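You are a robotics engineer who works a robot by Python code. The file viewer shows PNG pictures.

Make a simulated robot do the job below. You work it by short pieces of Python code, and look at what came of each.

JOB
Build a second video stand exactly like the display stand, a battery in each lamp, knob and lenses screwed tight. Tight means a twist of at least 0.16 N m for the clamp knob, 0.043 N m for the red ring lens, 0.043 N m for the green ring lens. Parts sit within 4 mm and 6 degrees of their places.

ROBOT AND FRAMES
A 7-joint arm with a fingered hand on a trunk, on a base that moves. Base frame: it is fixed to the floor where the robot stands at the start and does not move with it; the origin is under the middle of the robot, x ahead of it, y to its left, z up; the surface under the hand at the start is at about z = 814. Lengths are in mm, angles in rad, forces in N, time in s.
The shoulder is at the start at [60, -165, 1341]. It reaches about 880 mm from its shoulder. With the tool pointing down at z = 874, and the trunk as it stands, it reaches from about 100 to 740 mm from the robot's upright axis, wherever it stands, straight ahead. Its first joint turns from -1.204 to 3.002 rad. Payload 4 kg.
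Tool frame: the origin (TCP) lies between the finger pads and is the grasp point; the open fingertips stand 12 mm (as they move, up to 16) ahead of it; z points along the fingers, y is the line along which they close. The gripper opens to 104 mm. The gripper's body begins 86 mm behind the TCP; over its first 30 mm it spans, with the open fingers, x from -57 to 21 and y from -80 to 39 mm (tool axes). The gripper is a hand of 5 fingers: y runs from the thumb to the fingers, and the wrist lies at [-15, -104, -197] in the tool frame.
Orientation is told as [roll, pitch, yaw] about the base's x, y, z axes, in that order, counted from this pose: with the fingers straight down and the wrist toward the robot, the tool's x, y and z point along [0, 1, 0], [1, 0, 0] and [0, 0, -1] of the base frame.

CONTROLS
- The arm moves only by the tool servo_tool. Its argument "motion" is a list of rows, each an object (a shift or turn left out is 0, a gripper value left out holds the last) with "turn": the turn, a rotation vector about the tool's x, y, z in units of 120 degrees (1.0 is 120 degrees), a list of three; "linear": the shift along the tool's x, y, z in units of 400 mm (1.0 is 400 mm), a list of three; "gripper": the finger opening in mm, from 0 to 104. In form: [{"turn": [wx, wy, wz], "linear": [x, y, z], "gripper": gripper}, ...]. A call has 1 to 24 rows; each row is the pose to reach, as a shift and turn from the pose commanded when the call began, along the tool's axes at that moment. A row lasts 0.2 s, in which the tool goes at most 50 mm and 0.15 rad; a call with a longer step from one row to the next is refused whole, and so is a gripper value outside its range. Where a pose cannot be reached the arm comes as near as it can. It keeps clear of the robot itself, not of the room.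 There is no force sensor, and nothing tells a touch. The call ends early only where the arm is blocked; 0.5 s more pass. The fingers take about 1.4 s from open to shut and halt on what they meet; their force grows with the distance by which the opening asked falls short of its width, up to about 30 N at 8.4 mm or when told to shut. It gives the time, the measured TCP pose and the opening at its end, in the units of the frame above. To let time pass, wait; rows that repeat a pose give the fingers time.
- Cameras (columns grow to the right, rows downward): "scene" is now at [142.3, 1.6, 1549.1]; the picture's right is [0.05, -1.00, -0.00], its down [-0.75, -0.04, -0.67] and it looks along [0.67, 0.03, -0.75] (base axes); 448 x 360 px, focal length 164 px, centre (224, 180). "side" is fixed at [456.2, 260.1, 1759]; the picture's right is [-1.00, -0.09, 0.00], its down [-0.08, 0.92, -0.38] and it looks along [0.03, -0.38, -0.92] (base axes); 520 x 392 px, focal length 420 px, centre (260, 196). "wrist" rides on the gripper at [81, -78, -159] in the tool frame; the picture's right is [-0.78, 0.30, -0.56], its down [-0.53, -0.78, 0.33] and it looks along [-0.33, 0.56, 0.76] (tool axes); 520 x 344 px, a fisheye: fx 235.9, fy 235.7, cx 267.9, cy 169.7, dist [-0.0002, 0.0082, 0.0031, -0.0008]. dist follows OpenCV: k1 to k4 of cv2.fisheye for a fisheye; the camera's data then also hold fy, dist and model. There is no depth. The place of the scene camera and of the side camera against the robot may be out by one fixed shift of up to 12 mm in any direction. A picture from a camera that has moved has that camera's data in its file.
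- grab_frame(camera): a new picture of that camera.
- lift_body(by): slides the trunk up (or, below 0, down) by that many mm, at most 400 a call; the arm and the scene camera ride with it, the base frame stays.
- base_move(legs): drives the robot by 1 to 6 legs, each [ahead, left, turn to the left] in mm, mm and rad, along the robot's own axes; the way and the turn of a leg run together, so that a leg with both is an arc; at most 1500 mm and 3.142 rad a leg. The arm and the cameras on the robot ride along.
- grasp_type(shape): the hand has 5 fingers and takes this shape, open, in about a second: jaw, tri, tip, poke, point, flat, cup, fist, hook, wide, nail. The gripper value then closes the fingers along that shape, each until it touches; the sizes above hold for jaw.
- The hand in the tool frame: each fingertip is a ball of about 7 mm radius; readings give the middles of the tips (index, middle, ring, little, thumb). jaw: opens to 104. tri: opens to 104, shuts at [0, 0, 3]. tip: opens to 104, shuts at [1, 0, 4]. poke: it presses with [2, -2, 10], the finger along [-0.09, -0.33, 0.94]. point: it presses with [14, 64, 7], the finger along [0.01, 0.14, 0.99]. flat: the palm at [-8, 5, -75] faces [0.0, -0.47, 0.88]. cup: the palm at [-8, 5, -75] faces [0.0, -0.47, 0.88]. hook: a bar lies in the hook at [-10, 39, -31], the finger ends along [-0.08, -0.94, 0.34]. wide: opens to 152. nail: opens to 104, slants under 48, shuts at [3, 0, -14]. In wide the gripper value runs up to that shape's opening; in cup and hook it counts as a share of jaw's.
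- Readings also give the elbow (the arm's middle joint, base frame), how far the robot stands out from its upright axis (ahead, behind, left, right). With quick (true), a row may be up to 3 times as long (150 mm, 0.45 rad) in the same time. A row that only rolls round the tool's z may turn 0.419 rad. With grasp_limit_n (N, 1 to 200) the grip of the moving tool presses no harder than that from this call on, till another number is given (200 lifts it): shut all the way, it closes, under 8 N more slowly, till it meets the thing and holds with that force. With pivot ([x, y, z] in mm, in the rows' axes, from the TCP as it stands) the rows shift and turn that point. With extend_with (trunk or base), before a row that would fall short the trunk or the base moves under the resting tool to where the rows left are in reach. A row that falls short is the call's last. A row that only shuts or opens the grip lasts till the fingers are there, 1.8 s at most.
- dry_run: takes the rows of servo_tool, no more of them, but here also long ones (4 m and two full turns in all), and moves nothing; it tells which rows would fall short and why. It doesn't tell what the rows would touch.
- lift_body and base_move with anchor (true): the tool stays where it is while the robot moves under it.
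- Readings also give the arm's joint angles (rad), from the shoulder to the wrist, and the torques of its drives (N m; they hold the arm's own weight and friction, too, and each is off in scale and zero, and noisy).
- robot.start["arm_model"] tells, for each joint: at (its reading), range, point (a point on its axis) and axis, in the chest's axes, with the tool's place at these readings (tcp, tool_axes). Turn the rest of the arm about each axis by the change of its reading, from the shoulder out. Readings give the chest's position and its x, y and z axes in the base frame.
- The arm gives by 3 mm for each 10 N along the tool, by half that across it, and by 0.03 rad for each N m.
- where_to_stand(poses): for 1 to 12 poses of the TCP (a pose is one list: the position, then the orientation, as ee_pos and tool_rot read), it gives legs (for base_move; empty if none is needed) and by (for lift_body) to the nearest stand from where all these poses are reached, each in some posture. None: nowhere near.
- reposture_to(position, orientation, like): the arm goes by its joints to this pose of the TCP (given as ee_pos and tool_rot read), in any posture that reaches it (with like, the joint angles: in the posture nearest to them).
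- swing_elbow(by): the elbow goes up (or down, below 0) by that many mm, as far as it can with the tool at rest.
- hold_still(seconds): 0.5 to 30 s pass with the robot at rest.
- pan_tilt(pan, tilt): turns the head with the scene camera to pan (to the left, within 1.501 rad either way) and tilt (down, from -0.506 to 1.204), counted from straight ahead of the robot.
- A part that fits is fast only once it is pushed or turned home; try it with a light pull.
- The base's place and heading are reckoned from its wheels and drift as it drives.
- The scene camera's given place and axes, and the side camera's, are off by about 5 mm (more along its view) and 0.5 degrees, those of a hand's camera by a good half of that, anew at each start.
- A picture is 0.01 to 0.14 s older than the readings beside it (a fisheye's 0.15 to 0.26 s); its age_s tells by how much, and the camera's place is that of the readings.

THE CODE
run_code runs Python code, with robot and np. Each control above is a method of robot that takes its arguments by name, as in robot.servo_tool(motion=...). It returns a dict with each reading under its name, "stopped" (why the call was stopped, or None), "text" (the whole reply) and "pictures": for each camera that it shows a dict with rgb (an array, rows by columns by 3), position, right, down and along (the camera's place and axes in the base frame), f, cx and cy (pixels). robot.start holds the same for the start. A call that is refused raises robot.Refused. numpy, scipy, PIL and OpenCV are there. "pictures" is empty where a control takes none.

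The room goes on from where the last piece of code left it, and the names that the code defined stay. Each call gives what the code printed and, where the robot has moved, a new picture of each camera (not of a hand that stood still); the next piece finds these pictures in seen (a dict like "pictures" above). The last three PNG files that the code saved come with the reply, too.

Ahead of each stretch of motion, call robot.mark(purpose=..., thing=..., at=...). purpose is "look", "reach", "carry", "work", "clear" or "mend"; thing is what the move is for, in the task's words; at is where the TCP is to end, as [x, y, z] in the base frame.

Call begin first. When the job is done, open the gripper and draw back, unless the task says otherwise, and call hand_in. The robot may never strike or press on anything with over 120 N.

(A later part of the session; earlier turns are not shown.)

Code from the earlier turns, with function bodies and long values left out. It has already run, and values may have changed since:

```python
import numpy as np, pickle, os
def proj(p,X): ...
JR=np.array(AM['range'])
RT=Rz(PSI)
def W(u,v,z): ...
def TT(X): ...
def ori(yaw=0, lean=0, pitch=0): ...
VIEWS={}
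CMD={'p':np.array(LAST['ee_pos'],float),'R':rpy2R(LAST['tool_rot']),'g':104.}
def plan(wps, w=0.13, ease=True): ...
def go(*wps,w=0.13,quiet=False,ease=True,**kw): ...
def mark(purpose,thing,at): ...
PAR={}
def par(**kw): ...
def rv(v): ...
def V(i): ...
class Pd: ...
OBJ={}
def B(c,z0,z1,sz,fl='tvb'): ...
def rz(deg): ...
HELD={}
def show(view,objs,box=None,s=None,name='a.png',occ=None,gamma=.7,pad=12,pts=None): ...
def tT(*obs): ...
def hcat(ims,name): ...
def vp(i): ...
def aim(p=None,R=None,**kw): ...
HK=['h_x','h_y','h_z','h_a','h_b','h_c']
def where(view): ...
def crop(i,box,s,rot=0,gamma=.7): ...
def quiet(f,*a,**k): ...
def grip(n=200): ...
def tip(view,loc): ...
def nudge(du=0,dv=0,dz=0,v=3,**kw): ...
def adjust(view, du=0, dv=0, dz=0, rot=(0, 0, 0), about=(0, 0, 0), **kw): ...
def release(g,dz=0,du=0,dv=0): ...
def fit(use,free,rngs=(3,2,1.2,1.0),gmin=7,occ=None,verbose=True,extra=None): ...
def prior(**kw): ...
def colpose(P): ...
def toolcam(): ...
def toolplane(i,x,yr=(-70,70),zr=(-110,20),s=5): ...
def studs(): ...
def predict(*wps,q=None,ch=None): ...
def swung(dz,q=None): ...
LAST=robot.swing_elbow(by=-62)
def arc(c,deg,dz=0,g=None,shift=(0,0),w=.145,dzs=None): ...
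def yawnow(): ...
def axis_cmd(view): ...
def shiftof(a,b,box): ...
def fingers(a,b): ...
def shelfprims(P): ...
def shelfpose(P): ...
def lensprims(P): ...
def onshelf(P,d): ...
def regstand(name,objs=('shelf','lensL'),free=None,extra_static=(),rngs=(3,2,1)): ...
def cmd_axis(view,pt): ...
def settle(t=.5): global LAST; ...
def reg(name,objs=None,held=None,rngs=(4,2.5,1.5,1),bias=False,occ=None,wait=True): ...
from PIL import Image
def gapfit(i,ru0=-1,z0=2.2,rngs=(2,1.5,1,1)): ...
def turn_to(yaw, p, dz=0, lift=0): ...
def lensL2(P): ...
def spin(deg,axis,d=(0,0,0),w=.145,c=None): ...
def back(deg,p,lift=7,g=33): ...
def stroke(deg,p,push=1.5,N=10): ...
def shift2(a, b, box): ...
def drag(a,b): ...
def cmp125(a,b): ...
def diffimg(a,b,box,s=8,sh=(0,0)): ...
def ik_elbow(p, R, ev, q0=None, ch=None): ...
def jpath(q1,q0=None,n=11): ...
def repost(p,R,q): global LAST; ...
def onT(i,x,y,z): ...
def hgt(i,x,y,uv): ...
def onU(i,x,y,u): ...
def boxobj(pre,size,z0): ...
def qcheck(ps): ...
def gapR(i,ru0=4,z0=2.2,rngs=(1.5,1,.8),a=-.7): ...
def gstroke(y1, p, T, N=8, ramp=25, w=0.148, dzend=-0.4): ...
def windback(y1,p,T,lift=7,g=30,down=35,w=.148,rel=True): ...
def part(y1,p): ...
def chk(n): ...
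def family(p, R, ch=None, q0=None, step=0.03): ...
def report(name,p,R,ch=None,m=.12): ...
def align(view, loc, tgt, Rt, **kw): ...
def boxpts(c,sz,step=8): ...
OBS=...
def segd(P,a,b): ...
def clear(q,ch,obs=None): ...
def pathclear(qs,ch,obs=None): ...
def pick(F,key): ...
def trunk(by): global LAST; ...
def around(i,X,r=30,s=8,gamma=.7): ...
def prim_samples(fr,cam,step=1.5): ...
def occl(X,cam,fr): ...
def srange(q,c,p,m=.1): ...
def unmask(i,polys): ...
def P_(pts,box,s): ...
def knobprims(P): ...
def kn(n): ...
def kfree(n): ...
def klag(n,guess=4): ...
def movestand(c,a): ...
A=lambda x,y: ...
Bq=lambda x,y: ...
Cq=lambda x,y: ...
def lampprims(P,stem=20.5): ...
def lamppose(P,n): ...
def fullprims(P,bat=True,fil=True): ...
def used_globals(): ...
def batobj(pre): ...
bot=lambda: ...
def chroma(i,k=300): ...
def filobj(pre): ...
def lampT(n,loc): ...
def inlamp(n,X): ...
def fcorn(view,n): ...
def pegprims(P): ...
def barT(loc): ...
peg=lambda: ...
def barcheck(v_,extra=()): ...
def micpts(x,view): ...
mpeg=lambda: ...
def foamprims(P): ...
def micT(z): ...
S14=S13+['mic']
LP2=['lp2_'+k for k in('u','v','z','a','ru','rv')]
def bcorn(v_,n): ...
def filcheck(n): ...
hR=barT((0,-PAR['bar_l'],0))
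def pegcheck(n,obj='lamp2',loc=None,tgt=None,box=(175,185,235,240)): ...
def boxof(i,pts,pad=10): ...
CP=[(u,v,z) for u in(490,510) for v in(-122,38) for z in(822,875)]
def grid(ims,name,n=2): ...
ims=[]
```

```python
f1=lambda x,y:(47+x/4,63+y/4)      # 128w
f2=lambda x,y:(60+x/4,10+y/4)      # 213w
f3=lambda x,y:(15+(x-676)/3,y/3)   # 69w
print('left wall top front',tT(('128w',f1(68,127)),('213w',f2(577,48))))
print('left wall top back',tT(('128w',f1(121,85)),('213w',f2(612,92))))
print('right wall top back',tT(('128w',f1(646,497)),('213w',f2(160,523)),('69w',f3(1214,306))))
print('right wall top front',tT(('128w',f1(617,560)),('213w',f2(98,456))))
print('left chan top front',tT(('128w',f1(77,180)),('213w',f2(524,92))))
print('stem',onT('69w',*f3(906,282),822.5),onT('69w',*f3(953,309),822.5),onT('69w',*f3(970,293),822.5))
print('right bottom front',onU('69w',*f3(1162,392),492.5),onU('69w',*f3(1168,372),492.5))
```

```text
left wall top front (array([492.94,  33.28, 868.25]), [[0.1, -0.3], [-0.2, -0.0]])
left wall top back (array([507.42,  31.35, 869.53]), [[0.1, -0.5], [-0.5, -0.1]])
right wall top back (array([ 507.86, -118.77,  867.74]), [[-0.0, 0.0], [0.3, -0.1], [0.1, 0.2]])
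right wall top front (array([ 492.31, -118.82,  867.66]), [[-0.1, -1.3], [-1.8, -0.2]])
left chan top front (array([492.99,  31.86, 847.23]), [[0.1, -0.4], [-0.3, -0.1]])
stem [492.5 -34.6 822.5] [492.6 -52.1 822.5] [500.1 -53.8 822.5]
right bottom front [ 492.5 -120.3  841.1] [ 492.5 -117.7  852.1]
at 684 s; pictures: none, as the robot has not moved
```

```python
def cpose(P,n): g=lambda k:getattr(P,n+'_'+k); return np.array([g('u'),g('v'),g('z')]),rz(g('a'))@rv(np.radians([g('ru'),g('rv'),0]))
def cradleprims(P,peg_=False):
    z0=P.cr_sh; z1=z0+P.cr_h; Li=P.cr_L-2*P.cr_et
    L=[B((0,0),z0,z1,(P.cr_T,Li),'tbn'),
       B((0,0),z1-P.cr_d,z1,(P.cr_Ti,P.cr_Li),'th'),
       B((0,P.cr_L/2-P.cr_et/2),z0,z0+P.cr_e,(P.cr_T,P.cr_et),'tvbs'),
       B((0,-P.cr_L/2+P.cr_et/2),z0,z0+P.cr_e,(P.cr_T,P.cr_et),'tvbs'),
       B((0,0),0,z0,(P.cr_sd,P.cr_sw),'vbs')]
    if peg_: L.append(B((P.cp_o,P.cp_v),-P.cp_L,0,(P.pg_W,P.pg_W),'vb'))
    return L
par(cr_u=(500.1,2),cr_v=(-43.3,2),cr_z=(822.55,.05),cr_a=(0,2),cr_ru=(0,1),cr_rv=(0,2),cr_sh=(15,3),cr_h=(12,3),cr_L=(151,3),cr_et=(2,.7),cr_T=(14.8,2),cr_Ti=(10,2),cr_Li=(145,3),cr_d=(8,2),cr_e=(30.5,3),cr_sd=(14.5,2),cr_sw=(17.5,2),cp_o=(0,.3),cp_v=(0,.3),cp_L=(16.9,3))
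OBJ['cradle']=lambda P:(*cpose(P,'cr'),cradleprims(P))
CR=['cr_u','cr_v','cr_z','cr_a','cr_ru','cr_rv']; CS=['cr_sh','cr_h','cr_L','cr_et','cr_T','cr_Ti','cr_Li','cr_e','cr_sd','cr_sw']
cv=['128w','129w','131w','148w','160w','173w','187w','190w','69w','212w','213w','215w','210w','223w']
fit({i:['cradle'] for i in cv},CR+CS,rngs=(2.5,1.5,1,1),gmin=3)
ims=[show(i,['cradle'],name=None,s=4,gamma=.55,pad=6) for i in['69w','213w','187w','148w']]; grid(ims,'a.png')
```

```text
cr_u=500.03(0.06) cr_v=-43.38(0.04) cr_z=822.56(0.05) cr_a=0.19(0.02) cr_ru=0.10(0.08) cr_rv=0.36(0.13) cr_sh=14.41(0.18) cr_h=10.28(0.18) cr_L=151.72(0.13) cr_et=1.78(0.09) cr_T=15.76(0.05) cr_Ti=10.29(0.06) cr_Li=146.00(0.39) cr_e=29.73(0.24) cr_sd=16.88(0.11) cr_sw=17.41(0.16)
{'128w': (656, 0.15), '129w': (780, 0.17), '131w': (614, 0.15), '148w': (573, 0.14), '160w': (576, 0.4), '173w': (435, 0.62), '187w': (636, 0.13), '190w': (635, 0.18), '69w': (640, 0.14), '212w': (414, 0.8), '213w': (575, 0.51), '215w': (484, 0.62), '210w': (466, 0.65), '223w': (325, 0.19)}
69w box (30, 22, 200, 137) s 4
213w box (70, 16, 217, 157) s 4
187w box (22, 35, 167, 174) s 4
148w box (7, 74, 145, 262) s 4
at 684 s; pictures: a.png
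```

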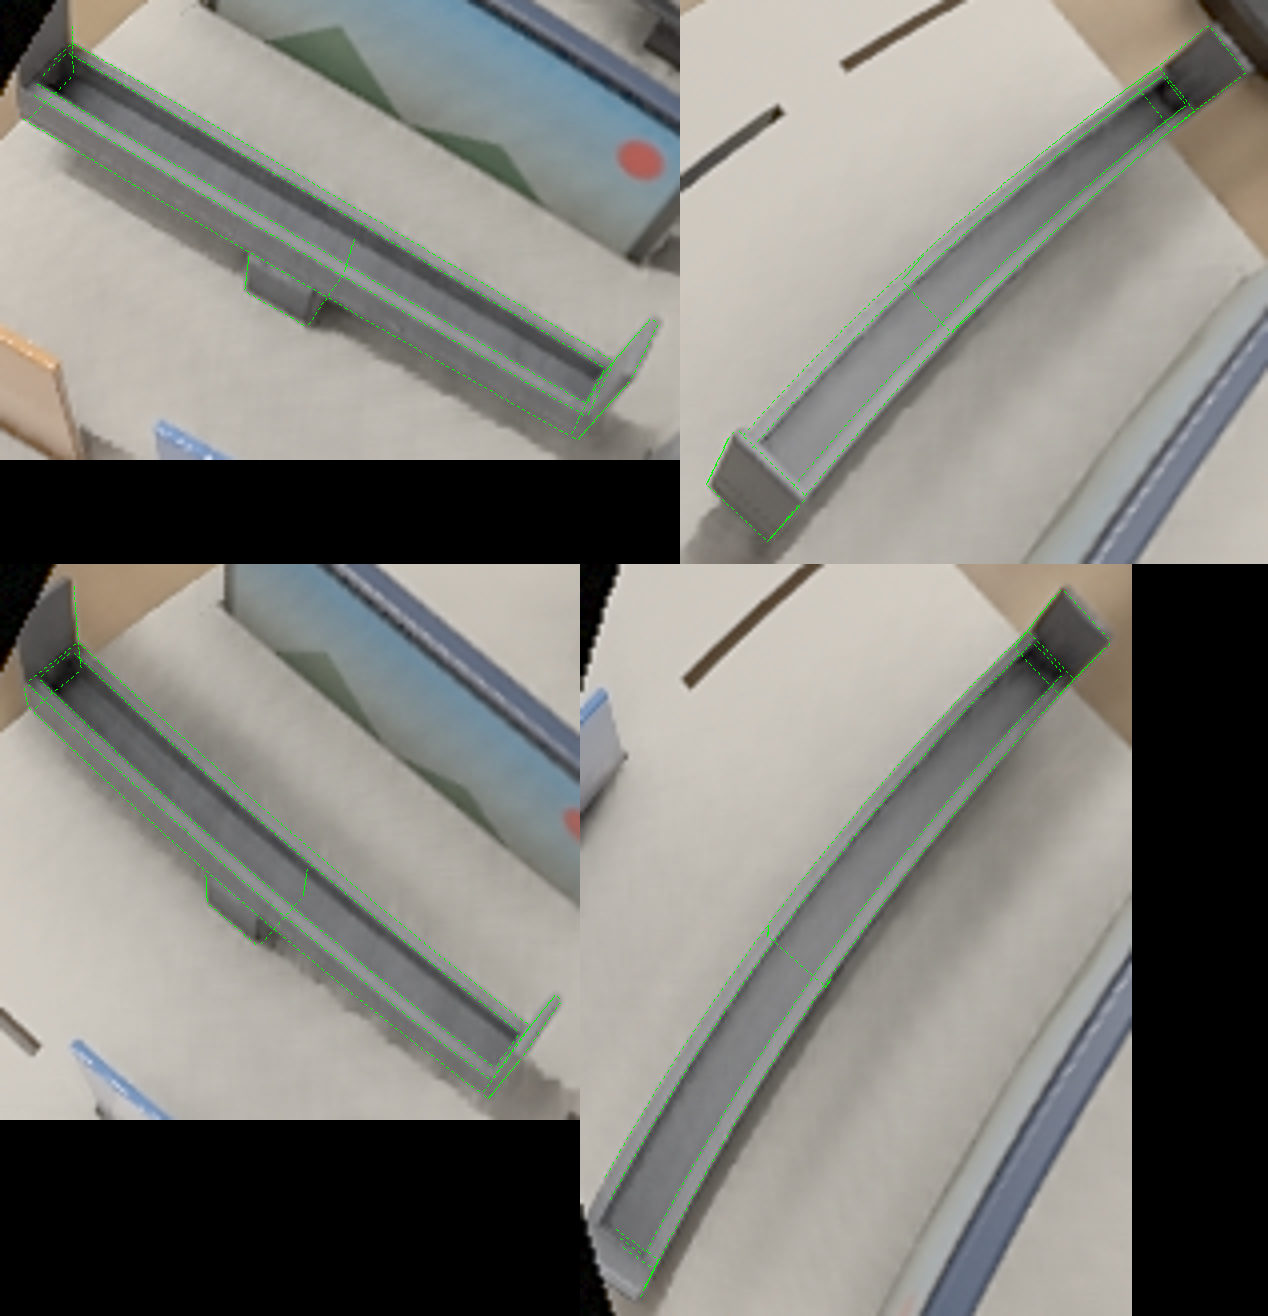

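```python
def cradleprims(P,peg_=False):
    z0=P.cr_sh; z1=z0+P.cr_h; Li=P.cr_L-2*P.cr_et
    L=[B((0,0),z0,z1,(P.cr_T,Li),'tbsn'),
       B((0,0),z1-P.cr_d,z1,(P.cr_Ti,P.cr_Li),'th'),
       B((0,0),z0+.3,z0+1.5,(P.cr_T-.2,Li),''),
       B((0,P.cr_L/2-P.cr_et/2),z0,z0+P.cr_e,(P.cr_T,P.cr_et),'tvbs'),
       B((0,-P.cr_L/2+P.cr_et/2),z0,z0+P.cr_e,(P.cr_T,P.cr_et),'tvbs'),
       B((P.cr_so,0),0,z0,(P.cr_sd,P.cr_sw),'vbs')]
    if peg_: L.append(B((P.cp_o,P.cp_v),-P.cp_L,0,(P.pg_W,P.pg_W),'vb'))
    return L
par(cr_so=(0,.5))
OBJ['phone']=lambda P:(*cpose(P,'ph'),[B((0,0),-49.,0,(P.ph_T,P.ph_W),'tvs')])
par(ph_u=(558.5,3),ph_v=(-42.9,2),ph_z=(872.7,2),ph_a=(0,1),ph_ru=(0,1),ph_rv=(-3.5,3),ph_T=(8.4,1),ph_W=(142.9,2))
PH=['ph_u','ph_v','ph_z','ph_a','ph_ru','ph_rv']
good=['128w','129w','131w','148w','187w','190w','69w','223w']
fit({i:['phone'] for i in good+['160w']},PH+['ph_T','ph_W'],rngs=(4,2.5,1.5,1),gmin=3)
late=['160w','173w','210w','212w','213w','215w']
for i in late:
    s=quiet(fit,{i:['t1','dbase','cradle','phone']},vp(i),rngs=(2.5,1.5,1)); print(i,np.array([PAR[k] for k in vp(i)]),s.splitlines()[-1])
fit({i:['phone','cradle'] for i in good+late},PH+['ph_T','ph_W']+CR+CS+['cr_so'],rngs=(1.5,1,1),gmin=3)
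ims=[show(i,['phone'],name=None,s=4,gamma=.55,pad=6) for i in['69w','213w','210w','223w']]; grid(ims,'a.png')
print({k:round(v,1) for k,v in PAR.items() if k in('tz','z0','table','t_z','T_z')}, [k for k in PAR if k.endswith('_z') and not k[0].isdigit()][:60])
```

```text
ph_u=555.84(0.13) ph_v=-43.16(0.14) ph_z=871.61(0.16) ph_a=0.22(0.09) ph_ru=0.09(0.16) ph_rv=-5.03(0.45) ph_T=7.80(0.24) ph_W=144.52(0.24)
{'128w': (158, 0.18), '129w': (179, 0.1), '131w': (147, 0.22), '148w': (192, 0.15), '187w': (158, 0.16), '190w': (150, 0.1), '69w': (111, 0.64), '223w': (89, 0.18), '160w': (159, 0.1)}
160w [-0.26  0.38  0.38 -0.    0.01 -0.06] {'160w': (1111, 0.17)}
173w [-0.52  0.23  0.24  0.09  0.08  0.01] {'173w': (1110, 0.2)}
210w [ 0.26 -0.34  0.65 -0.    0.02 -0.06] {'210w': (1040, 0.16)}
212w [-0.77  0.27 -0.34 -0.08 -0.12 -0.12] {'212w': (1169, 0.18)}
213w [-0.12  0.62  0.32  0.   -0.02 -0.08] {'213w': (1089, 0.16)}
215w [-0.7   0.49  0.36 -0.02 -0.09 -0.13] {'215w': (1109, 0.18)}
ph_u=555.82(0.06) ph_v=-43.10(0.10) ph_z=871.36(0.13) ph_a=0.19(0.05) ph_ru=0.03(0.13) ph_rv=-4.39(0.20) ph_T=8.30(0.10) ph_W=143.69(0.18) cr_u=500.14(0.07) cr_v=-43.48(0.05) cr_z=822.56(0.05) cr_a=0.16(0.02) cr_ru=-0.06(0.07) cr_rv=0.05(0.15) cr_sh=14.25(0.18) cr_h=10.53(0.18) cr_L=151.93(0.13) cr_et=1.86(0.08) cr_T=15.68(0.05) cr_Ti=10.39(0.05) cr_Li=145.81(0.41) cr_e=29.92(0.24) cr_sd=16.59(0.09) cr_sw=17.64(0.18) cr_so=-0.32(0.07)
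{'128w': (685, 0.17), '129w': (826, 0.15), '131w': (654, 0.19), '148w': (762, 0.16), '187w': (683, 0.15), '190w': (679, 0.2), '69w': (633, 0.17), '223w': (369, 0.2), '160w': (630, 0.13), '173w': (564, 0.12), '210w': (555, 0.1), '212w': (674, 0.13), '213w': (753, 0.11), '215w': (617, 0.15)}
69w box (74, 0, 219, 94) s 4
213w box (137, 61, 249, 199) s 4
210w box (78, 226, 244, 312) s 4
223w box (131, 248, 183, 343) s 4
{} ['bar_z', 'sh_z', 'b_z', 'rm_z', 't2_z', 't1_z', 'h_z', 'd_z', 'c_z', 'r_z', 'm_z', 'lr_z', 'lg_z', 'lp1_z', 'lp2_z', 'c0_z', 'ds_z', 'db_z', 's0_z', 'lL_z', 'bt1_z', 'bt2_z', 'fb_z', 'fo_z', 'ph_z', 'lR_z', 'k_z', 'dk_z', 'lb_z', 'lf_z', 'lpL_z', 'lpR_z', 'fm_z', 'df_z', 'cr_z']
at 684 s; pictures: a.png
```

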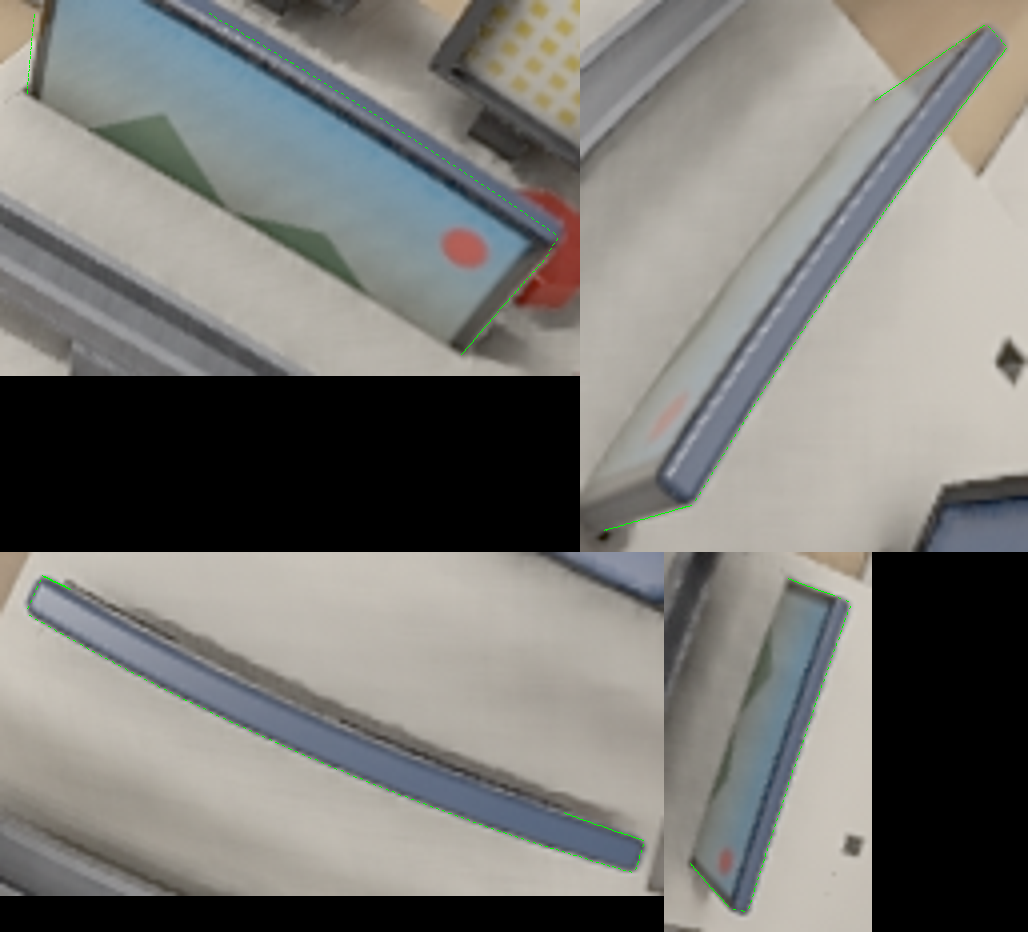

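```python
print({k:round(v,2) for k,v in PAR.items() if k.startswith(('db_','dbar','d_','b_','dk_'))}); print(list(OBJ))
o,R_=OBJ['dbar'](Pd(PAR))[:2] if 'dbar' in OBJ else (None,None); print(o)
dh=np.array(o)+R_@np.array([-PAR['bar_c'],0,0]); print(dh)
par(dc_u=(dh[0],2),dc_v=(dh[1],2),dc_z=(dh[2],2),dc_a=(-12.2,1),dc_ru=(0,1),dc_rv=(0,1),dp_u=(dh[0],2),dp_v=(dh[1],2),dp_z=(1113,4),dp_a=(-12.2,1),dp_ru=(0,1),dp_rv=(0,3),ph_H=(71,3))
OBJ['dcradle']=lambda P:(*cpose(P,'dc'),cradleprims(P))
OBJ['dphone']=lambda P:(*cpose(P,'dp'),[B((0,0),-P.ph_H,0,(P.ph_T,P.ph_W),'tvs')])
ims=[]
for i in['132w','160w','191w','209w','210w','223w']:
    ims.append(show(i,['dcradle','dphone'],name=None,s=4,gamma=.55,pad=10)); print(TT(V(i)['position']).round())
grid(ims,'a.png',3)
```

```text
{'b_u': 489.33, 'b_v': 203.86, 'b_z': 812.65, 'b_a': -5.11, 'b_D': 159.44, 'b_S': 32.67, 'b_sh': 22.1, 'b_H': 17.4, 'b_fo': 50.15, 'b_fL': 51.21, 'b_fW': 33.34, 'b_fh': 7.29, 'b_ft': 2.08, 'b_T': 11.96, 'd_u': 835.3, 'd_v': -82.55, 'd_a': -12.02, 'd_z': 812.91, 'd_rz': 13.01, 'db_z': 1024.13, 'dk_z': 1042.0, 'dk_a': 0.0, 'dk_hd': 20.0}
['bar', 'shelf', 'base', 'remote', 't2', 't1', 'dbase', 'col', 'red', 'mic', 'lensR', 'lensG', 'lamp1', 'lamp2', 'col0', 'dot', 'dshelf', 'dbar', 'shelf0', 'lensL', 'lensL2', 'bat1', 'bat2', 'filB', 'filO', 'phone', 'lensRt', 'redH', 'knob', 'dknob', 'dlampL', 'dlampR', 'foam', 'thole', 'dfoam', 'cradle']
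(835.2969227872845, -82.54890247398797, 1024.1299643890884)
[ 792.25  -73.39 1024.13]
132w box (338, 14, 485, 177) s 4
[ 580.   85. 1119.]
160w box (329, 0, 467, 125) s 4
[ 523.  -94. 1086.]
191w box (288, 0, 459, 136) s 4
[ 589.   18. 1104.]
209w box (339, 0, 485, 97) s 4
[ 568.   -4. 1081.]
210w box (325, 0, 467, 93) s 4
[ 547.   -3. 1074.]
223w box (303, 306, 368, 344) s 4
[ 331.   17. 1214.]
at 684 s; pictures: a.png
```

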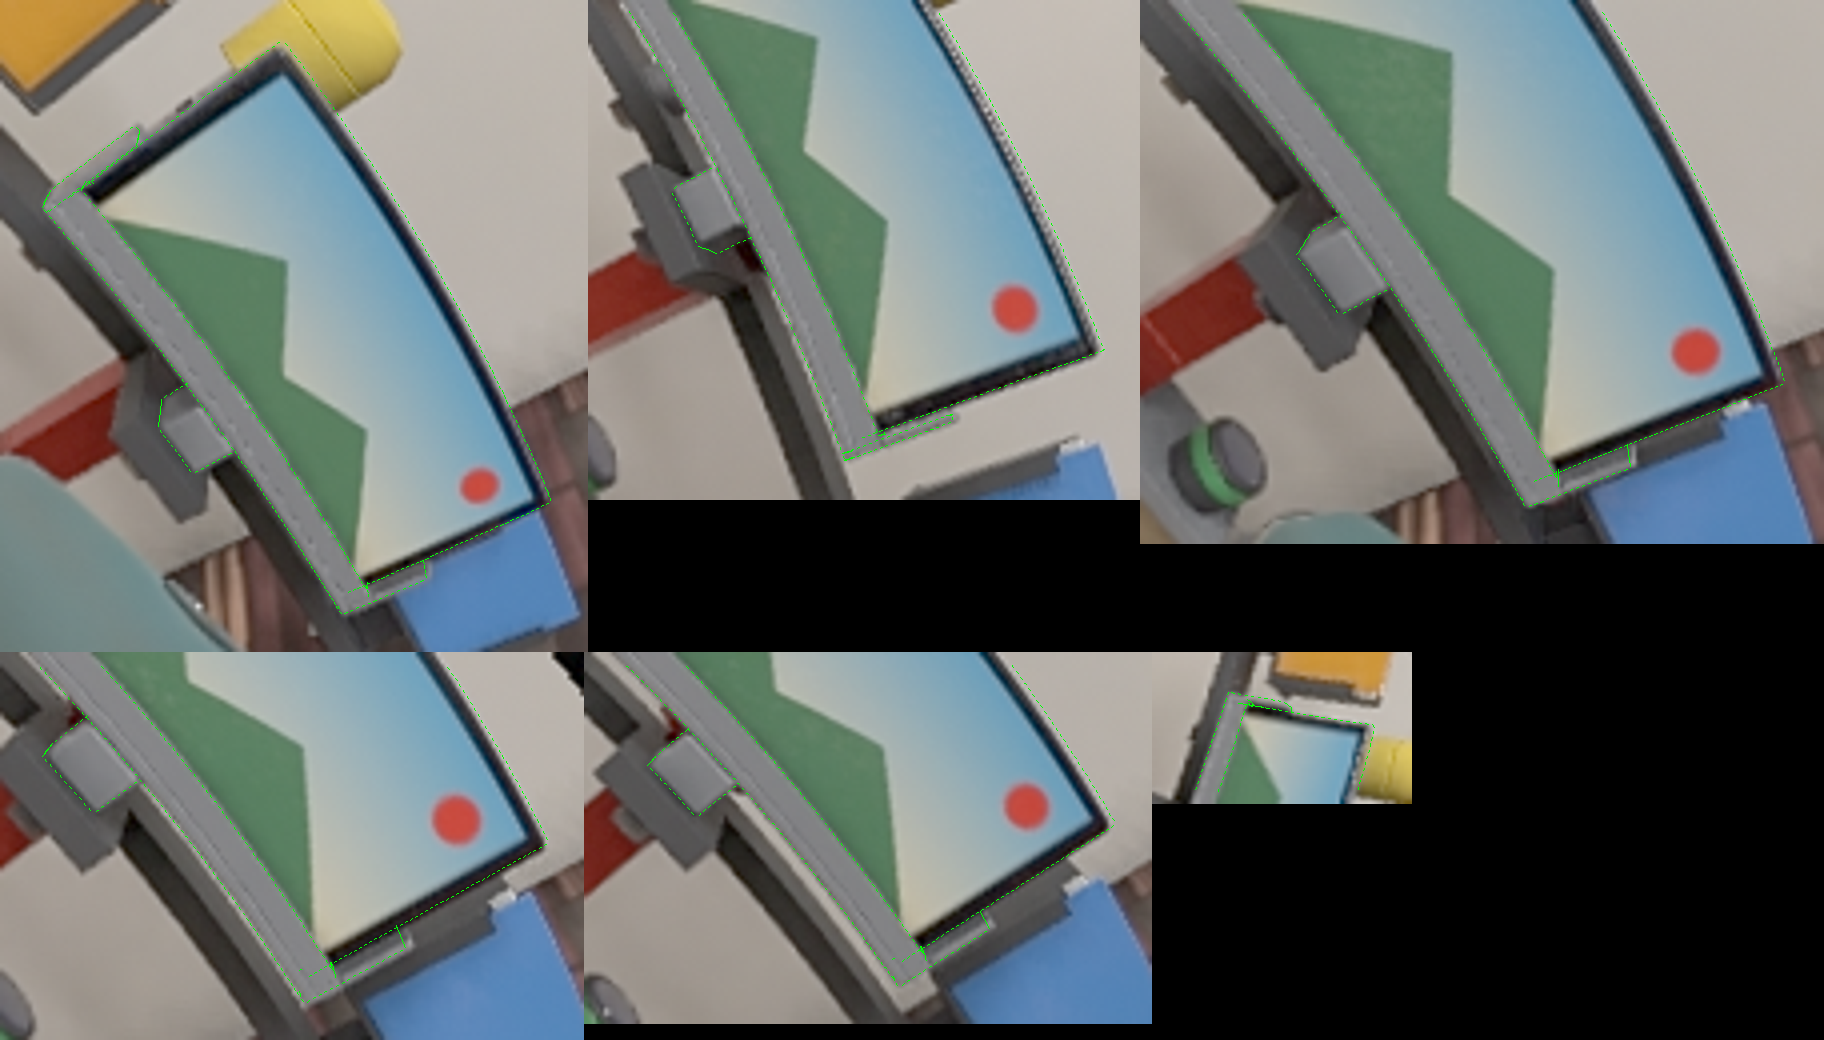

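```python
DC=['dc_u','dc_v','dc_z','dc_a','dc_ru','dc_rv']; DP=['dp_u','dp_v','dp_z','dp_a','dp_ru','dp_rv']
dv=['132w','160w','191w','209w','210w','208w','206w']
fit({i:['dcradle','dphone'] for i in dv},DC+DP,rngs=(2.5,1.5,1,1),gmin=3)
hC=barT((-PAR['bar_c'],0,0)); print(hC)
for yaw,lean in[(0,0),(0,10),(0,-10),(10,0)]:
    print('yaw',yaw,'lean',lean)
    report(' pick',(500,-43.5,846),ori(yaw,lean))
    report(' seat',hC+[0,0,23.5],ori(yaw-5.2,lean)); report(' hover',hC+[0,0,50],ori(yaw-5.2,lean))
    report(' phone seat',hC+[0,0,80],ori(yaw-5.2,lean)); report(' phone hover',hC+[0,0,118],ori(yaw-5.2,lean))
print(TT(LAST['elbow']),LAST['joint angles'],JR)
```

```text
dc_u=792.81(0.28) dc_v=-73.89(0.11) dc_z=1024.35(0.09) dc_a=-12.47(0.22) dc_ru=-0.17(0.07) dc_rv=-1.06(0.51) dp_u=792.58(0.66) dp_v=-74.21(0.22) dp_z=1112.04(0.07) dp_a=-11.75(0.53) dp_ru=0.07(0.10) dp_rv=0.66(0.49)
{'132w': (433, 0.13), '160w': (342, 0.14), '191w': (365, 0.13), '209w': (269, 0.24), '210w': (257, 0.29), '208w': (310, 0.12), '206w': (322, 0.22)}
[ 445.42  207.61 1024.1 ]
yaw 0 lean 0
 pick best 0.98 [  95. -139. 1120.] q6 -0.77 | ok v (np.float64(-184.0), np.float64(157.0)) z (np.float64(1068.0), np.float64(1326.0))
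 seat best 0.4 [ 386.  -72. 1405.] q6 -1.35 | ok v (np.float64(-118.0), np.float64(133.0)) z (np.float64(1071.0), np.float64(1471.0))
 hover best 0.36 [ 385.  -69. 1437.] q6 -1.33 | ok v (np.float64(-119.0), np.float64(136.0)) z (np.float64(1074.0), np.float64(1497.0))
 phone seat best 0.32 [ 381.  -66. 1473.] q6 -1.3 | ok v (np.float64(-119.0), np.float64(139.0)) z (np.float64(1079.0), np.float64(1533.0))
 phone hover best 0.28 [ 368.  -58. 1525.] q6 -1.23 | ok v (np.float64(-118.0), np.float64(151.0)) z (np.float64(1094.0), np.float64(1568.0))
yaw 0 lean 10
 pick best 0.95 [ 104. -134. 1118.] q6 -0.88 | ok v (np.float64(-182.0), np.float64(126.0)) z (np.float64(1068.0), np.float64(1323.0))
 seat best 0.47 [ 393.  -46. 1388.] q6 -1.53 | ok v (np.float64(-84.0), np.float64(143.0)) z (np.float64(1074.0), np.float64(1481.0))
 hover best 0.43 [ 395.  -38. 1429.] q6 -1.49 | ok v (np.float64(-84.0), np.float64(137.0)) z (np.float64(1078.0), np.float64(1513.0))
 phone seat best 0.39 [ 391.  -35. 1464.] q6 -1.46 | ok v (np.float64(-84.0), np.float64(140.0)) z (np.float64(1084.0), np.float64(1541.0))
 phone hover best 0.36 [ 380.  -29. 1516.] q6 -1.39 | ok v (np.float64(-83.0), np.float64(28.0)) z (np.float64(1331.0), np.float64(1582.0))
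yaw 0 lean -10
 pick best 1.03 [  95. -156. 1131.] q6 -0.66 | ok v (np.float64(-183.0), np.float64(155.0)) z (np.float64(1069.0), np.float64(1289.0))
 seat best 0.35 [  86.   65. 1069.] q6 -1.54 | ok v (np.float64(-150.0), np.float64(132.0)) z (np.float64(1068.0), np.float64(1458.0))
 hover best 0.3 [ 372. -102. 1435.] q6 -1.19 | ok v (np.float64(-151.0), np.float64(136.0)) z (np.float64(1070.0), np.float64(1483.0))
 phone seat best 0.26 [ 368.  -99. 1470.] q6 -1.17 | ok v (np.float64(-152.0), np.float64(139.0)) z (np.float64(1074.0), np.float64(1512.0))
 phone hover best 0.22 [ 357.  -91. 1522.] q6 -1.1 | ok v (np.float64(-152.0), np.float64(140.0)) z (np.float64(1083.0), np.float64(1547.0))
yaw 10 lean 0
 pick best 1.01 [  99. -149. 1127.] q6 -0.72 | ok v (np.float64(-182.0), np.float64(158.0)) z (np.float64(1069.0), np.float64(1295.0))
 seat best 0.37 [ 377.  -93. 1402.] q6 -1.24 | ok v (np.float64(-135.0), np.float64(130.0)) z (np.float64(1070.0), np.float64(1467.0))
 hover best 0.33 [ 378.  -90. 1434.] q6 -1.23 | ok v (np.float64(-136.0), np.float64(135.0)) z (np.float64(1073.0), np.float64(1492.0))
 phone seat best 0.3 [ 374.  -82. 1478.] q6 -1.18 | ok v (np.float64(-137.0), np.float64(138.0)) z (np.float64(1078.0), np.float64(1520.0))
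 phone hover best 0.26 [ 362.  -80. 1520.] q6 -1.14 | ok v (np.float64(-137.0), np.float64(140.0)) z (np.float64(1090.0), np.float64(1563.0))
[ 153.03 -165.87 1151.  ] [0.148, 0.703, -0.119, 2.103, 1.091, -1.349, -0.97] [[-1.15  2.97]
 [-0.4   2.57]
 [-2.57  2.57]
 [ 0.03  2.51]
 [-2.86  2.86]
 [-2.01  2.01]
 [-3.    3.  ]]
at 684 s; pictures: none, as the robot has not moved
```

```python
print({k:round(v,2) for k,v in PAR.items() if k.startswith('k_')})
OBS['lampR']=boxpts((478.6+3,82.3),(45,62),-5,1024,1107) if False else OBS.get('lampR')
for z in(50,118):
    F=family(W(*(hC+[0,0,z])),ori(-5.2,0))
    for q,m,e in F[::5]: print(z,q.round(2),round(m,2),e.round())
```

```text
{'k_u': 489.3, 'k_v': 203.93, 'k_z': 1041.64, 'k_a': 67.95, 'k_D': 33.06, 'k_T': 12.0, 'k_d': 8.72}
50 [ 2.02  0.18 -2.58  2.16  0.79 -1.01  2.51] -0.01 [ 378.   31. 1540.]
50 [ 1.92  0.33 -2.45  2.16  0.78 -1.14  2.36] 0.12 [ 386.  -13. 1505.]
50 [ 1.79  0.45 -2.3   2.16  0.74 -1.26  2.22] 0.27 [ 388.  -50. 1463.]
50 [ 1.64  0.55 -2.13  2.16  0.7  -1.37  2.09] 0.36 [ 383.  -79. 1420.]
50 [ 1.48  0.61 -1.95  2.16  0.64 -1.47  1.97] 0.36 [ 373.  -99. 1376.]
50 [ 1.32  0.65 -1.77  2.16  0.58 -1.56  1.84] 0.36 [ 360. -112. 1334.]
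50 [ 1.15  0.67 -1.58  2.16  0.51 -1.63  1.72] 0.36 [ 343. -118. 1293.]
50 [ 0.98  0.66 -1.39  2.16  0.43 -1.7   1.59] 0.31 [ 323. -118. 1254.]
50 [ 0.81  0.62 -1.21  2.16  0.34 -1.75  1.46] 0.26 [ 301. -111. 1216.]
50 [ 0.66  0.56 -1.04  2.16  0.24 -1.79  1.31] 0.22 [ 275.  -98. 1179.]
50 [ 0.52  0.47 -0.88  2.16  0.13 -1.82  1.16] 0.19 [ 247.  -78. 1146.]
50 [ 0.4   0.37 -0.74  2.16  0.01 -1.83  0.99] 0.18 [ 216.  -50. 1117.]
50 [ 0.29  0.24 -0.61  2.16 -0.12 -1.82  0.81] 0.19 [ 184.  -15. 1094.]
50 [ 0.2   0.1  -0.5   2.16 -0.24 -1.79  0.63] 0.22 [ 152.   27. 1079.]
50 [ 0.11 -0.09 -0.37  2.16 -0.39 -1.72  0.42] 0.28 [ 116.   85. 1074.]
50 [ 0.06 -0.26 -0.27  2.16 -0.49 -1.64  0.25] 0.14 [  90.  136. 1082.]
50 [ 0.01 -0.44 -0.17  2.16 -0.59 -1.54  0.08] -0.04 [  69.  189. 1101.]
50 [-0.01 -0.62 -0.08  2.16 -0.67 -1.43 -0.08] -0.22 [  54.  240. 1132.]
50 [-0.02 -0.81  0.03  2.16 -0.73 -1.3  -0.23] -0.41 [  47.  285. 1172.]
50 [ 0.01 -0.99  0.16  2.16 -0.77 -1.17 -0.38] -0.58 [  48.  322. 1217.]
50 [ 0.09 -1.14  0.33  2.16 -0.79 -1.05 -0.51] -0.74 [  55.  348. 1262.]
50 [ 0.22 -1.25  0.53  2.16 -0.79 -0.96 -0.61] -0.85 [  64.  363. 1297.]
50 [ 0.4  -1.32  0.74  2.16 -0.79 -0.9  -0.69] -0.91 [  72.  370. 1322.]
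50 [ 0.58 -1.35  0.96  2.16 -0.78 -0.86 -0.75] -0.95 [  78.  374. 1339.]
50 [ 0.78 -1.38  1.18  2.16 -0.78 -0.82 -0.79] -0.97 [  83.  376. 1353.]
50 [ 0.98 -1.39  1.4   2.16 -0.77 -0.79 -0.83] -0.99 [  88.  378. 1365.]
50 [ 1.18 -1.39  1.62  2.16 -0.76 -0.77 -0.87] -0.99 [  93.  378. 1376.]
50 [ 1.38 -1.38  1.84  2.16 -0.74 -0.74 -0.91] -0.98 [  98.  379. 1386.]
118 [ 2.24  0.2  -2.55  2.23  0.98 -0.93  2.4 ] 0.01 [ 342.   21. 1604.]
118 [ 2.13  0.35 -2.42  2.23  0.96 -1.09  2.28] 0.14 [ 358.  -23. 1568.]
118 [ 2.    0.47 -2.27  2.23  0.93 -1.23  2.16] 0.28 [ 368.  -58. 1525.]
118 [ 1.85  0.56 -2.11  2.23  0.89 -1.37  2.06] 0.28 [ 373.  -84. 1480.]
118 [ 1.68  0.63 -1.93  2.23  0.84 -1.49  1.95] 0.28 [ 372. -103. 1434.]
118 [ 1.51  0.66 -1.75  2.23  0.78 -1.6   1.85] 0.28 [ 367. -114. 1389.]
118 [ 1.34  0.68 -1.57  2.23  0.71 -1.69  1.74] 0.28 [ 359. -118. 1345.]
118 [ 1.17  0.66 -1.39  2.23  0.63 -1.78  1.63] 0.22 [ 347. -116. 1302.]
118 [ 1.    0.63 -1.21  2.23  0.54 -1.86  1.5 ] 0.14 [ 333. -109. 1260.]
118 [ 0.85  0.57 -1.04  2.23  0.43 -1.93  1.37] 0.08 [ 314.  -95. 1220.]
118 [ 0.71  0.48 -0.89  2.23  0.31 -1.99  1.21] 0.02 [ 293.  -74. 1183.]
118 [ 0.59  0.38 -0.76  2.23  0.17 -2.02  1.04] -0.02 [ 269.  -47. 1151.]
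118 [ 0.49  0.27 -0.64  2.23  0.02 -2.04  0.87] -0.03 [ 244.  -15. 1124.]
118 [ 0.4   0.14 -0.54  2.23 -0.13 -2.03  0.69] -0.02 [ 217.   23. 1104.]
118 [ 0.31 -0.03 -0.43  2.23 -0.3  -1.99  0.47] 0.02 [ 184.   74. 1090.]
118 [ 0.25 -0.18 -0.34  2.23 -0.44 -1.92  0.3 ] 0.08 [ 156.  121. 1090.]
118 [ 0.2  -0.35 -0.26  2.23 -0.57 -1.83  0.13] 0.05 [ 129.  170. 1100.]
118 [ 0.16 -0.52 -0.17  2.23 -0.69 -1.72 -0.03] -0.12 [ 106.  220. 1121.]
118 [ 0.13 -0.71 -0.09  2.23 -0.78 -1.59 -0.18] -0.31 [  86.  267. 1155.]
118 [ 0.12 -0.89  0.01  2.23 -0.86 -1.45 -0.31] -0.49 [  73.  309. 1198.]
118 [ 0.14 -1.08  0.13  2.23 -0.92 -1.3  -0.43] -0.67 [  66.  341. 1248.]
118 [ 0.22 -1.23  0.3   2.23 -0.95 -1.16 -0.54] -0.83 [  66.  362. 1296.]
118 [ 0.37 -1.33  0.5   2.23 -0.97 -1.07 -0.61] -0.93 [  68.  372. 1330.]
118 [ 0.55 -1.39  0.72  2.23 -0.97 -1.01 -0.66] -0.99 [  71.  376. 1351.]
118 [ 0.75 -1.42  0.94  2.23 -0.98 -0.97 -0.69] -1.02 [  73.  379. 1366.]
118 [ 0.95 -1.43  1.16  2.23 -0.98 -0.94 -0.72] -1.03 [  76.  380. 1377.]
118 [ 1.16 -1.44  1.37  2.23 -0.98 -0.92 -0.74] -1.04 [  77.  380. 1386.]
118 [ 1.36 -1.45  1.59  2.23 -0.98 -0.89 -0.76] -1.04 [  79.  381. 1394.]
at 684 s; pictures: none, as the robot has not moved
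```

```python
OBS['lampR']=boxpts((0,0,0),(45,60,83))@rz(-5).T+np.array([478.6+5.5,81.8,1065.5])
print({k:(v.min(0).round(),v.max(0).round()) for k,v in OBS.items()})
ch=np.array(LAST['chest position'])
def handpts(g):
    a=g/2+7.5; P=[]
    for x in(-8.7,8.7): P+=[(x,a,4,8),(x,a+10,-18,9),(x,a+22,-42,11),(x,a+12,-85,14)]
    P+=[(0,-a,3,9),(0,-a-10,-25,12),(0,-a-20,-60,20),(-25,25,-60,14),(-42,22,-65,14)]
    return np.array(P,float)
def pathcheck(wps,held=None,q=None,obs=None):
    ps=plan(wps); qs=predict(*wps,q=q); pathclear(qs,ch,obs); O=np.vstack([OBS[k] for k in (obs or OBS) if k!='tray']); c=[];c2=[]
    for p,R,g in ps:
        h=handpts(g); X=(p+h[:,:3]@R.T)@RT; c.append((np.linalg.norm(X[:,None]-O[None],axis=2)-h[:,3:]).min())
        if held is not None: X=(p+held@R.T)@RT; c2.append(np.linalg.norm(X[:,None]-O[None],axis=2).min())
    print('fingers',np.round(c)); 
    if c2: print('held',np.round(c2))
    return qs
for lean in(0,-5):
    print('LEAN',lean)
    Rc=ori(0.2,lean); pc=W(500.1,-43.5,845.8)
    w1=[dict(p=CMD['p']+W(-4,0,36),v=14,b=12),dict(p=W(470,-10,1125),R=ori(60,10),g=50,b=40),dict(p=W(490,-60,1000),R=ori(15,lean-3),g=34,b=50),dict(p=pc+W(0,0,30),R=Rc,g=28,b=5),dict(p=pc,v=8)]
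    qs=pathcheck(w1)
    Rs=ori(-5.2,lean)
    crp=boxpts((0,0,0),(152,16,30))+[0,0,-6]; crp=np.vstack([crp,boxpts((0,0,0),(17,17,30))+[0,0,25]])
    w2=w1+[dict(p=pc+W(0,0,35),g=16,b=10),dict(p=W(420,-50,960),b=60),dict(p=W(385,40,1065),b=50),dict(p=W(395,190,1078),R=Rs,b=35),dict(p=W(*(hC+[0,0,50])),R=Rs)]
    qs=pathcheck(w2,crp)
```

```text
{'stand': (array([462., 137., 825.]), array([ 510.,  267., 1037.])), 'bar': (array([ 430.,   63., 1014.]), array([ 520.,  345., 1042.])), 'tray': (array([ 552., -118.,  823.]), array([667.,  28., 901.])), 'disp': (array([ 780., -243.,  975.]), array([ 890.,   77., 1145.])), 'lampL': (array([ 481.,  294., 1045.]), array([ 530.,  357., 1107.])), 'mic': (array([ 477.,  245., 1022.]), array([ 511.,  279., 1140.])), 'lampR': (array([ 459.,   50., 1024.]), array([ 509.,  114., 1107.]))}
LEAN 0
end q [-0.06  0.27  0.13  1.54  0.28 -0.87 -0.01] elbow [  77.23  -52.38 1080.38] min elbow v -191.0 min wrist v -107.0 limit margins [1.07 0.67 2.35 0.37 1.71 0.56 2.04]
clearance upper,fore,wrist,hand,cam [321.  84.  67.  50.  16.] at [ 1 17 17  0 17] of 21
fingers [  4.   7.   7.   6.   6.   8.  20.  26.  27.  39.  54.  66.  78.  81.  80.  88.  95. 100. 105. 110. 115.]
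end q [ 0.12 -0.08 -0.38  2.16 -0.38 -1.73  0.43] elbow [ 118.49   80.67 1073.88] min elbow v -191.0 min wrist v -107.0 limit margins [0.85 0.33 2.17 0.07 1.71 0.25 2.04]
clearance upper,fore,wrist,hand,cam [280.  84.  67.  33.  16.] at [32 20 20 32 17] of 33
fingers [  4.   7.   6.   6.   5.  12.  21.  26.  30.  45.  60.  72.  81.  80.  85.  94.  99. 104. 109. 114. 105.  84.  77.  73.  59.  39.  24.  23.  26.  32.  42.
  27.  21.]
held [  3.   2.   1.   1.  19.  33.  39.  38.  32.  28.  29.  31.  37.  65.  96. 108. 111. 113. 117. 121. 114. 105.  79.  55.  43.  51.  60.  63.  49.  47.  22.
  11.  11.]
LEAN -5
end q [-0.06  0.29  0.16  1.51  0.42 -0.86 -0.06] elbow [  78.19  -57.89 1082.03] min elbow v -191.0 min wrist v -122.0 limit margins [1.07 0.69 2.32 0.37 1.71 0.56 2.04]
clearance upper,fore,wrist,hand,cam [321.  99.  82.  50.  23.] at [ 1 19 19  0 17] of 21
fingers [  4.   7.   7.   6.   6.   9.  20.  26.  28.  41.  56.  69.  80.  89.  87.  94. 101. 105. 110. 115. 120.]
end q [ 0.1  -0.05 -0.34  2.19 -0.28 -1.69  0.47] elbow [ 113.16   70.46 1071.99] min elbow v -191.0 min wrist v -122.0 limit margins [0.84 0.35 2.22 0.07 1.71 0.29 2.04]
clearance upper,fore,wrist,hand,cam [288.  99.  82.  38.  23.] at [33 19 19 33 17] of 34
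fingers [  4.   7.   7.   6.   5.   9.  21.  27.  29.  42.  57.  71.  81.  89.  88.  95. 101. 106. 111. 116. 119. 104.  87.  84.  79.  60.  39.  24.  23.  26.  32.
  43.  30.  21.]
held [  3.   2.   2.   3.  17.  32.  39.  39.  34.  29.  28.  30.  33.  46.  75. 101. 109. 111. 114. 117. 119. 111.  93.  69.  48.  42.  52.  61.  63.  54.  42.
  21.  11.  11.]
at 684 s; pictures: none, as the robot has not moved
```

```python
lean=0; Rc=ori(0.2,lean); pc=W(500.1,-43.5,845.8); Rs=ori(-5.2,lean)
w1=[dict(p=CMD['p']+W(0,2,36),v=14,b=12),dict(p=W(475,55,1135),R=ori(55,8),g=55,b=25),dict(p=W(480,-50,1100),R=ori(20,-3),g=40,b=45),dict(p=W(495,-62,960),R=ori(5,-3),g=32,b=50),dict(p=pc+W(0,0,32),R=Rc,g=28,b=5),dict(p=pc,v=8)]
qs=pathcheck(w1)
w2=w1+[dict(p=pc+W(0,0,35),g=16,b=10),dict(p=W(415,-55,935),b=50),dict(p=W(398,20,1015),b=50),dict(p=W(398,185,1076),R=Rs,b=35),dict(p=W(*(hC+[0,0,49])),R=Rs)]
qs=pathcheck(w2,crp)
```

```text
end q [-0.06  0.29  0.11  1.54  0.29 -0.86  0.02] elbow [  77.39  -58.67 1082.24] min elbow v -169.0 min wrist v -105.0 limit margins [1.06 0.69 2.32 0.37 1.74 0.47 2.04]
clearance upper,fore,wrist,hand,cam [307.  84.  67.  50.  16.] at [ 6 18 18  0 19] of 22
fingers [  4.   6.  11.  11.  12.  13.  12.   9.   7.  28.  47.  65.  79.  86.  90.  87.  90.  95.  99. 104. 110. 115.]
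end q [ 0.11 -0.1  -0.36  2.16 -0.4  -1.71  0.41] elbow [ 113.3    88.51 1074.11] min elbow v -169.0 min wrist v -106.0 limit margins [0.82 0.3  2.2  0.15 1.74 0.27 2.04]
clearance upper,fore,wrist,hand,cam [282.  84.  67.  32.  16.] at [34 21 21 34 19] of 35
fingers [  4.   6.  11.  11.  12.  13.  12.  10.   5.  24.  44.  60.  77.  84.  90.  88.  88.  93.  98. 103. 108. 113. 109.  89.  83.  79.  63.  39.  15.  14.  17.
  26.  38.  29.  21.]
held [  1.   2.   3.   2.   1.   2.   2.   6.   6.  11.  11.  19.  31.  33.  41.  69.  98. 108. 110. 113. 116. 120. 117. 108.  95.  75.  55.  48.  52.  51.  26.
  36.  17.  10.  10.]
at 684 s; pictures: none, as the robot has not moved
```

```python
mark('reach','phone cradle',pc)
go(dict(p=CMD['p']+W(0,2,38),v=14,b=12),dict(p=W(475,55,1143),R=ori(55,8),g=55,b=25),dict(p=W(480,-50,1108),R=ori(20,-3),g=40,b=45),dict(p=W(495,-62,960),R=ori(5,-3),g=32,b=50),dict(p=pc+W(0,0,26),R=Rc,g=26))
TC=['t1','phone','cradle','base']
reg('224',['t1','phone','base','dbase'],bias=True,occ=['cradle'])
for k in CR: prior(**{k:(PAR[k],1. if k!='cr_z' else .1)})
fit({'224w':['cradle'],'224s':['cradle']},CR,rngs=(2.5,1.5,1)); show('224w',['cradle','phone']); print(LAST['fingertips'],TT(LAST['elbow']))
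```

```text
t 688.1 T [500.13 -44.21 871.78] err [ 0.03 -0.71 -0.02] [0.26 0.09 0.27] ee-err [-0.16  0.65  0.3 ] open 24.1 tq [7.4, 5.54, 1.79, 6.79, 0.09, 0.74, 0.07] 
224 hand [499.4  -43.37 871.77] err [-0.7   0.13 -0.03] [0.28 0.14 0.22] corr [-0.26  0.51 -0.07  0.04 -0.03  0.  ] {'224w': (918, 0.13)} open 24.3 tq [7.72, 5.75, 1.8, 6.47, 0.15, 0.78, 0.06]
cr_u=499.98(0.15) cr_v=-43.43(0.23) cr_z=822.57(0.10) cr_a=0.14(0.15) cr_ru=0.35(0.34) cr_rv=-0.15(0.42)
{'224w': (304, 0.16), '224s': (73, 0.26)}
224w box (157, 102, 288, 243) s 9
[[8.4, 19.7, 4.4], [-8.5, 19.6, 3.9], [-24.3, -6.8, -56.4], [-36.1, -7.6, -61.9], [-0.5, -19.7, 3.2]] [  76.01  -64.88 1084.3 ]
at 689 s; pictures: scene, wrist, side, a.png
```

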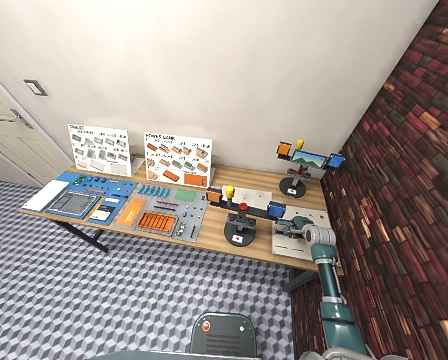

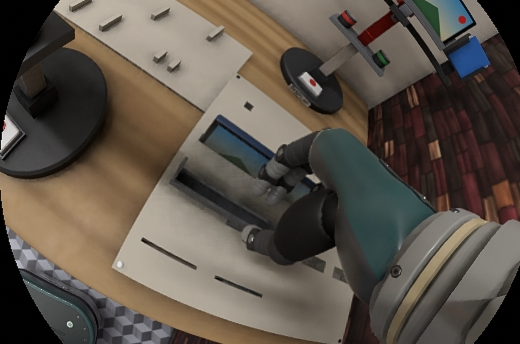

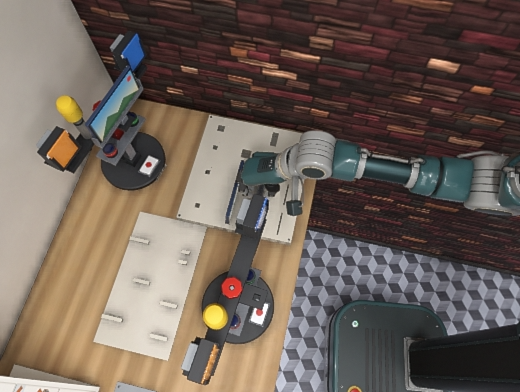

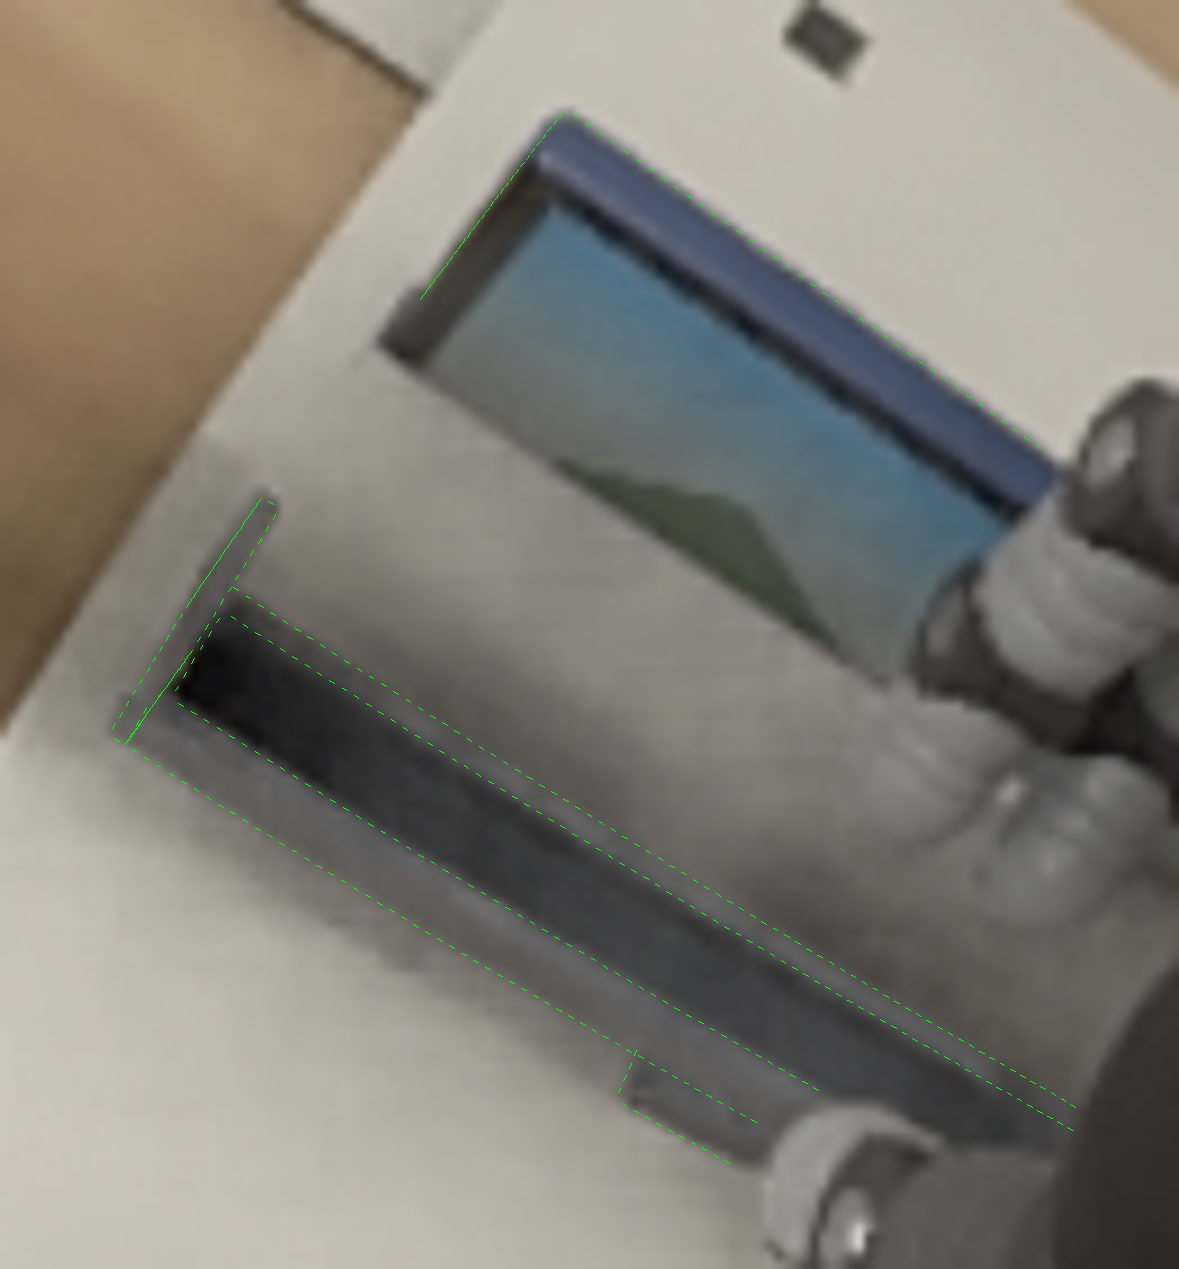

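```python
pc=W(500.1,-43.45,846.7)
go(aim(pc+W(0,0,12),Rc,v=8,b=3),aim(pc,Rc,v=5))
reg('225',['t1','phone','base','cradle'],bias=True); show('225w',['cradle'],pad=20); print(LAST['fingertips'])
```

```text
t 690.0 T [500.62 -42.19 847.14] err [-0.18  1.4   0.41] [0.18 0.28 0.01] ee-err [1.19 0.51 0.27] open 24.3 tq [7.92, 6.35, 1.7, 6.06, 0.23, 0.82, 0.02] 
225 hand [500.44 -43.81 846.03] err [-0.36 -0.22 -0.7 ] [ 0.14  0.35 -0.1 ] corr [-0.23  0.5   0.13  0.01 -0.03  0.05] {'225w': (945, 0.15)} open 24.3 tq [8.03, 6.11, 1.61, 6.62, 0.16, 0.72, 0.05]
225w box (154, 125, 301, 247) s 8
[[8.4, 19.7, 4.4], [-8.5, 19.6, 3.9], [-24.3, -6.8, -56.4], [-36.1, -7.6, -61.9], [-0.5, -19.7, 3.2]]
at 690 s; pictures: scene, wrist, side, a.png
```

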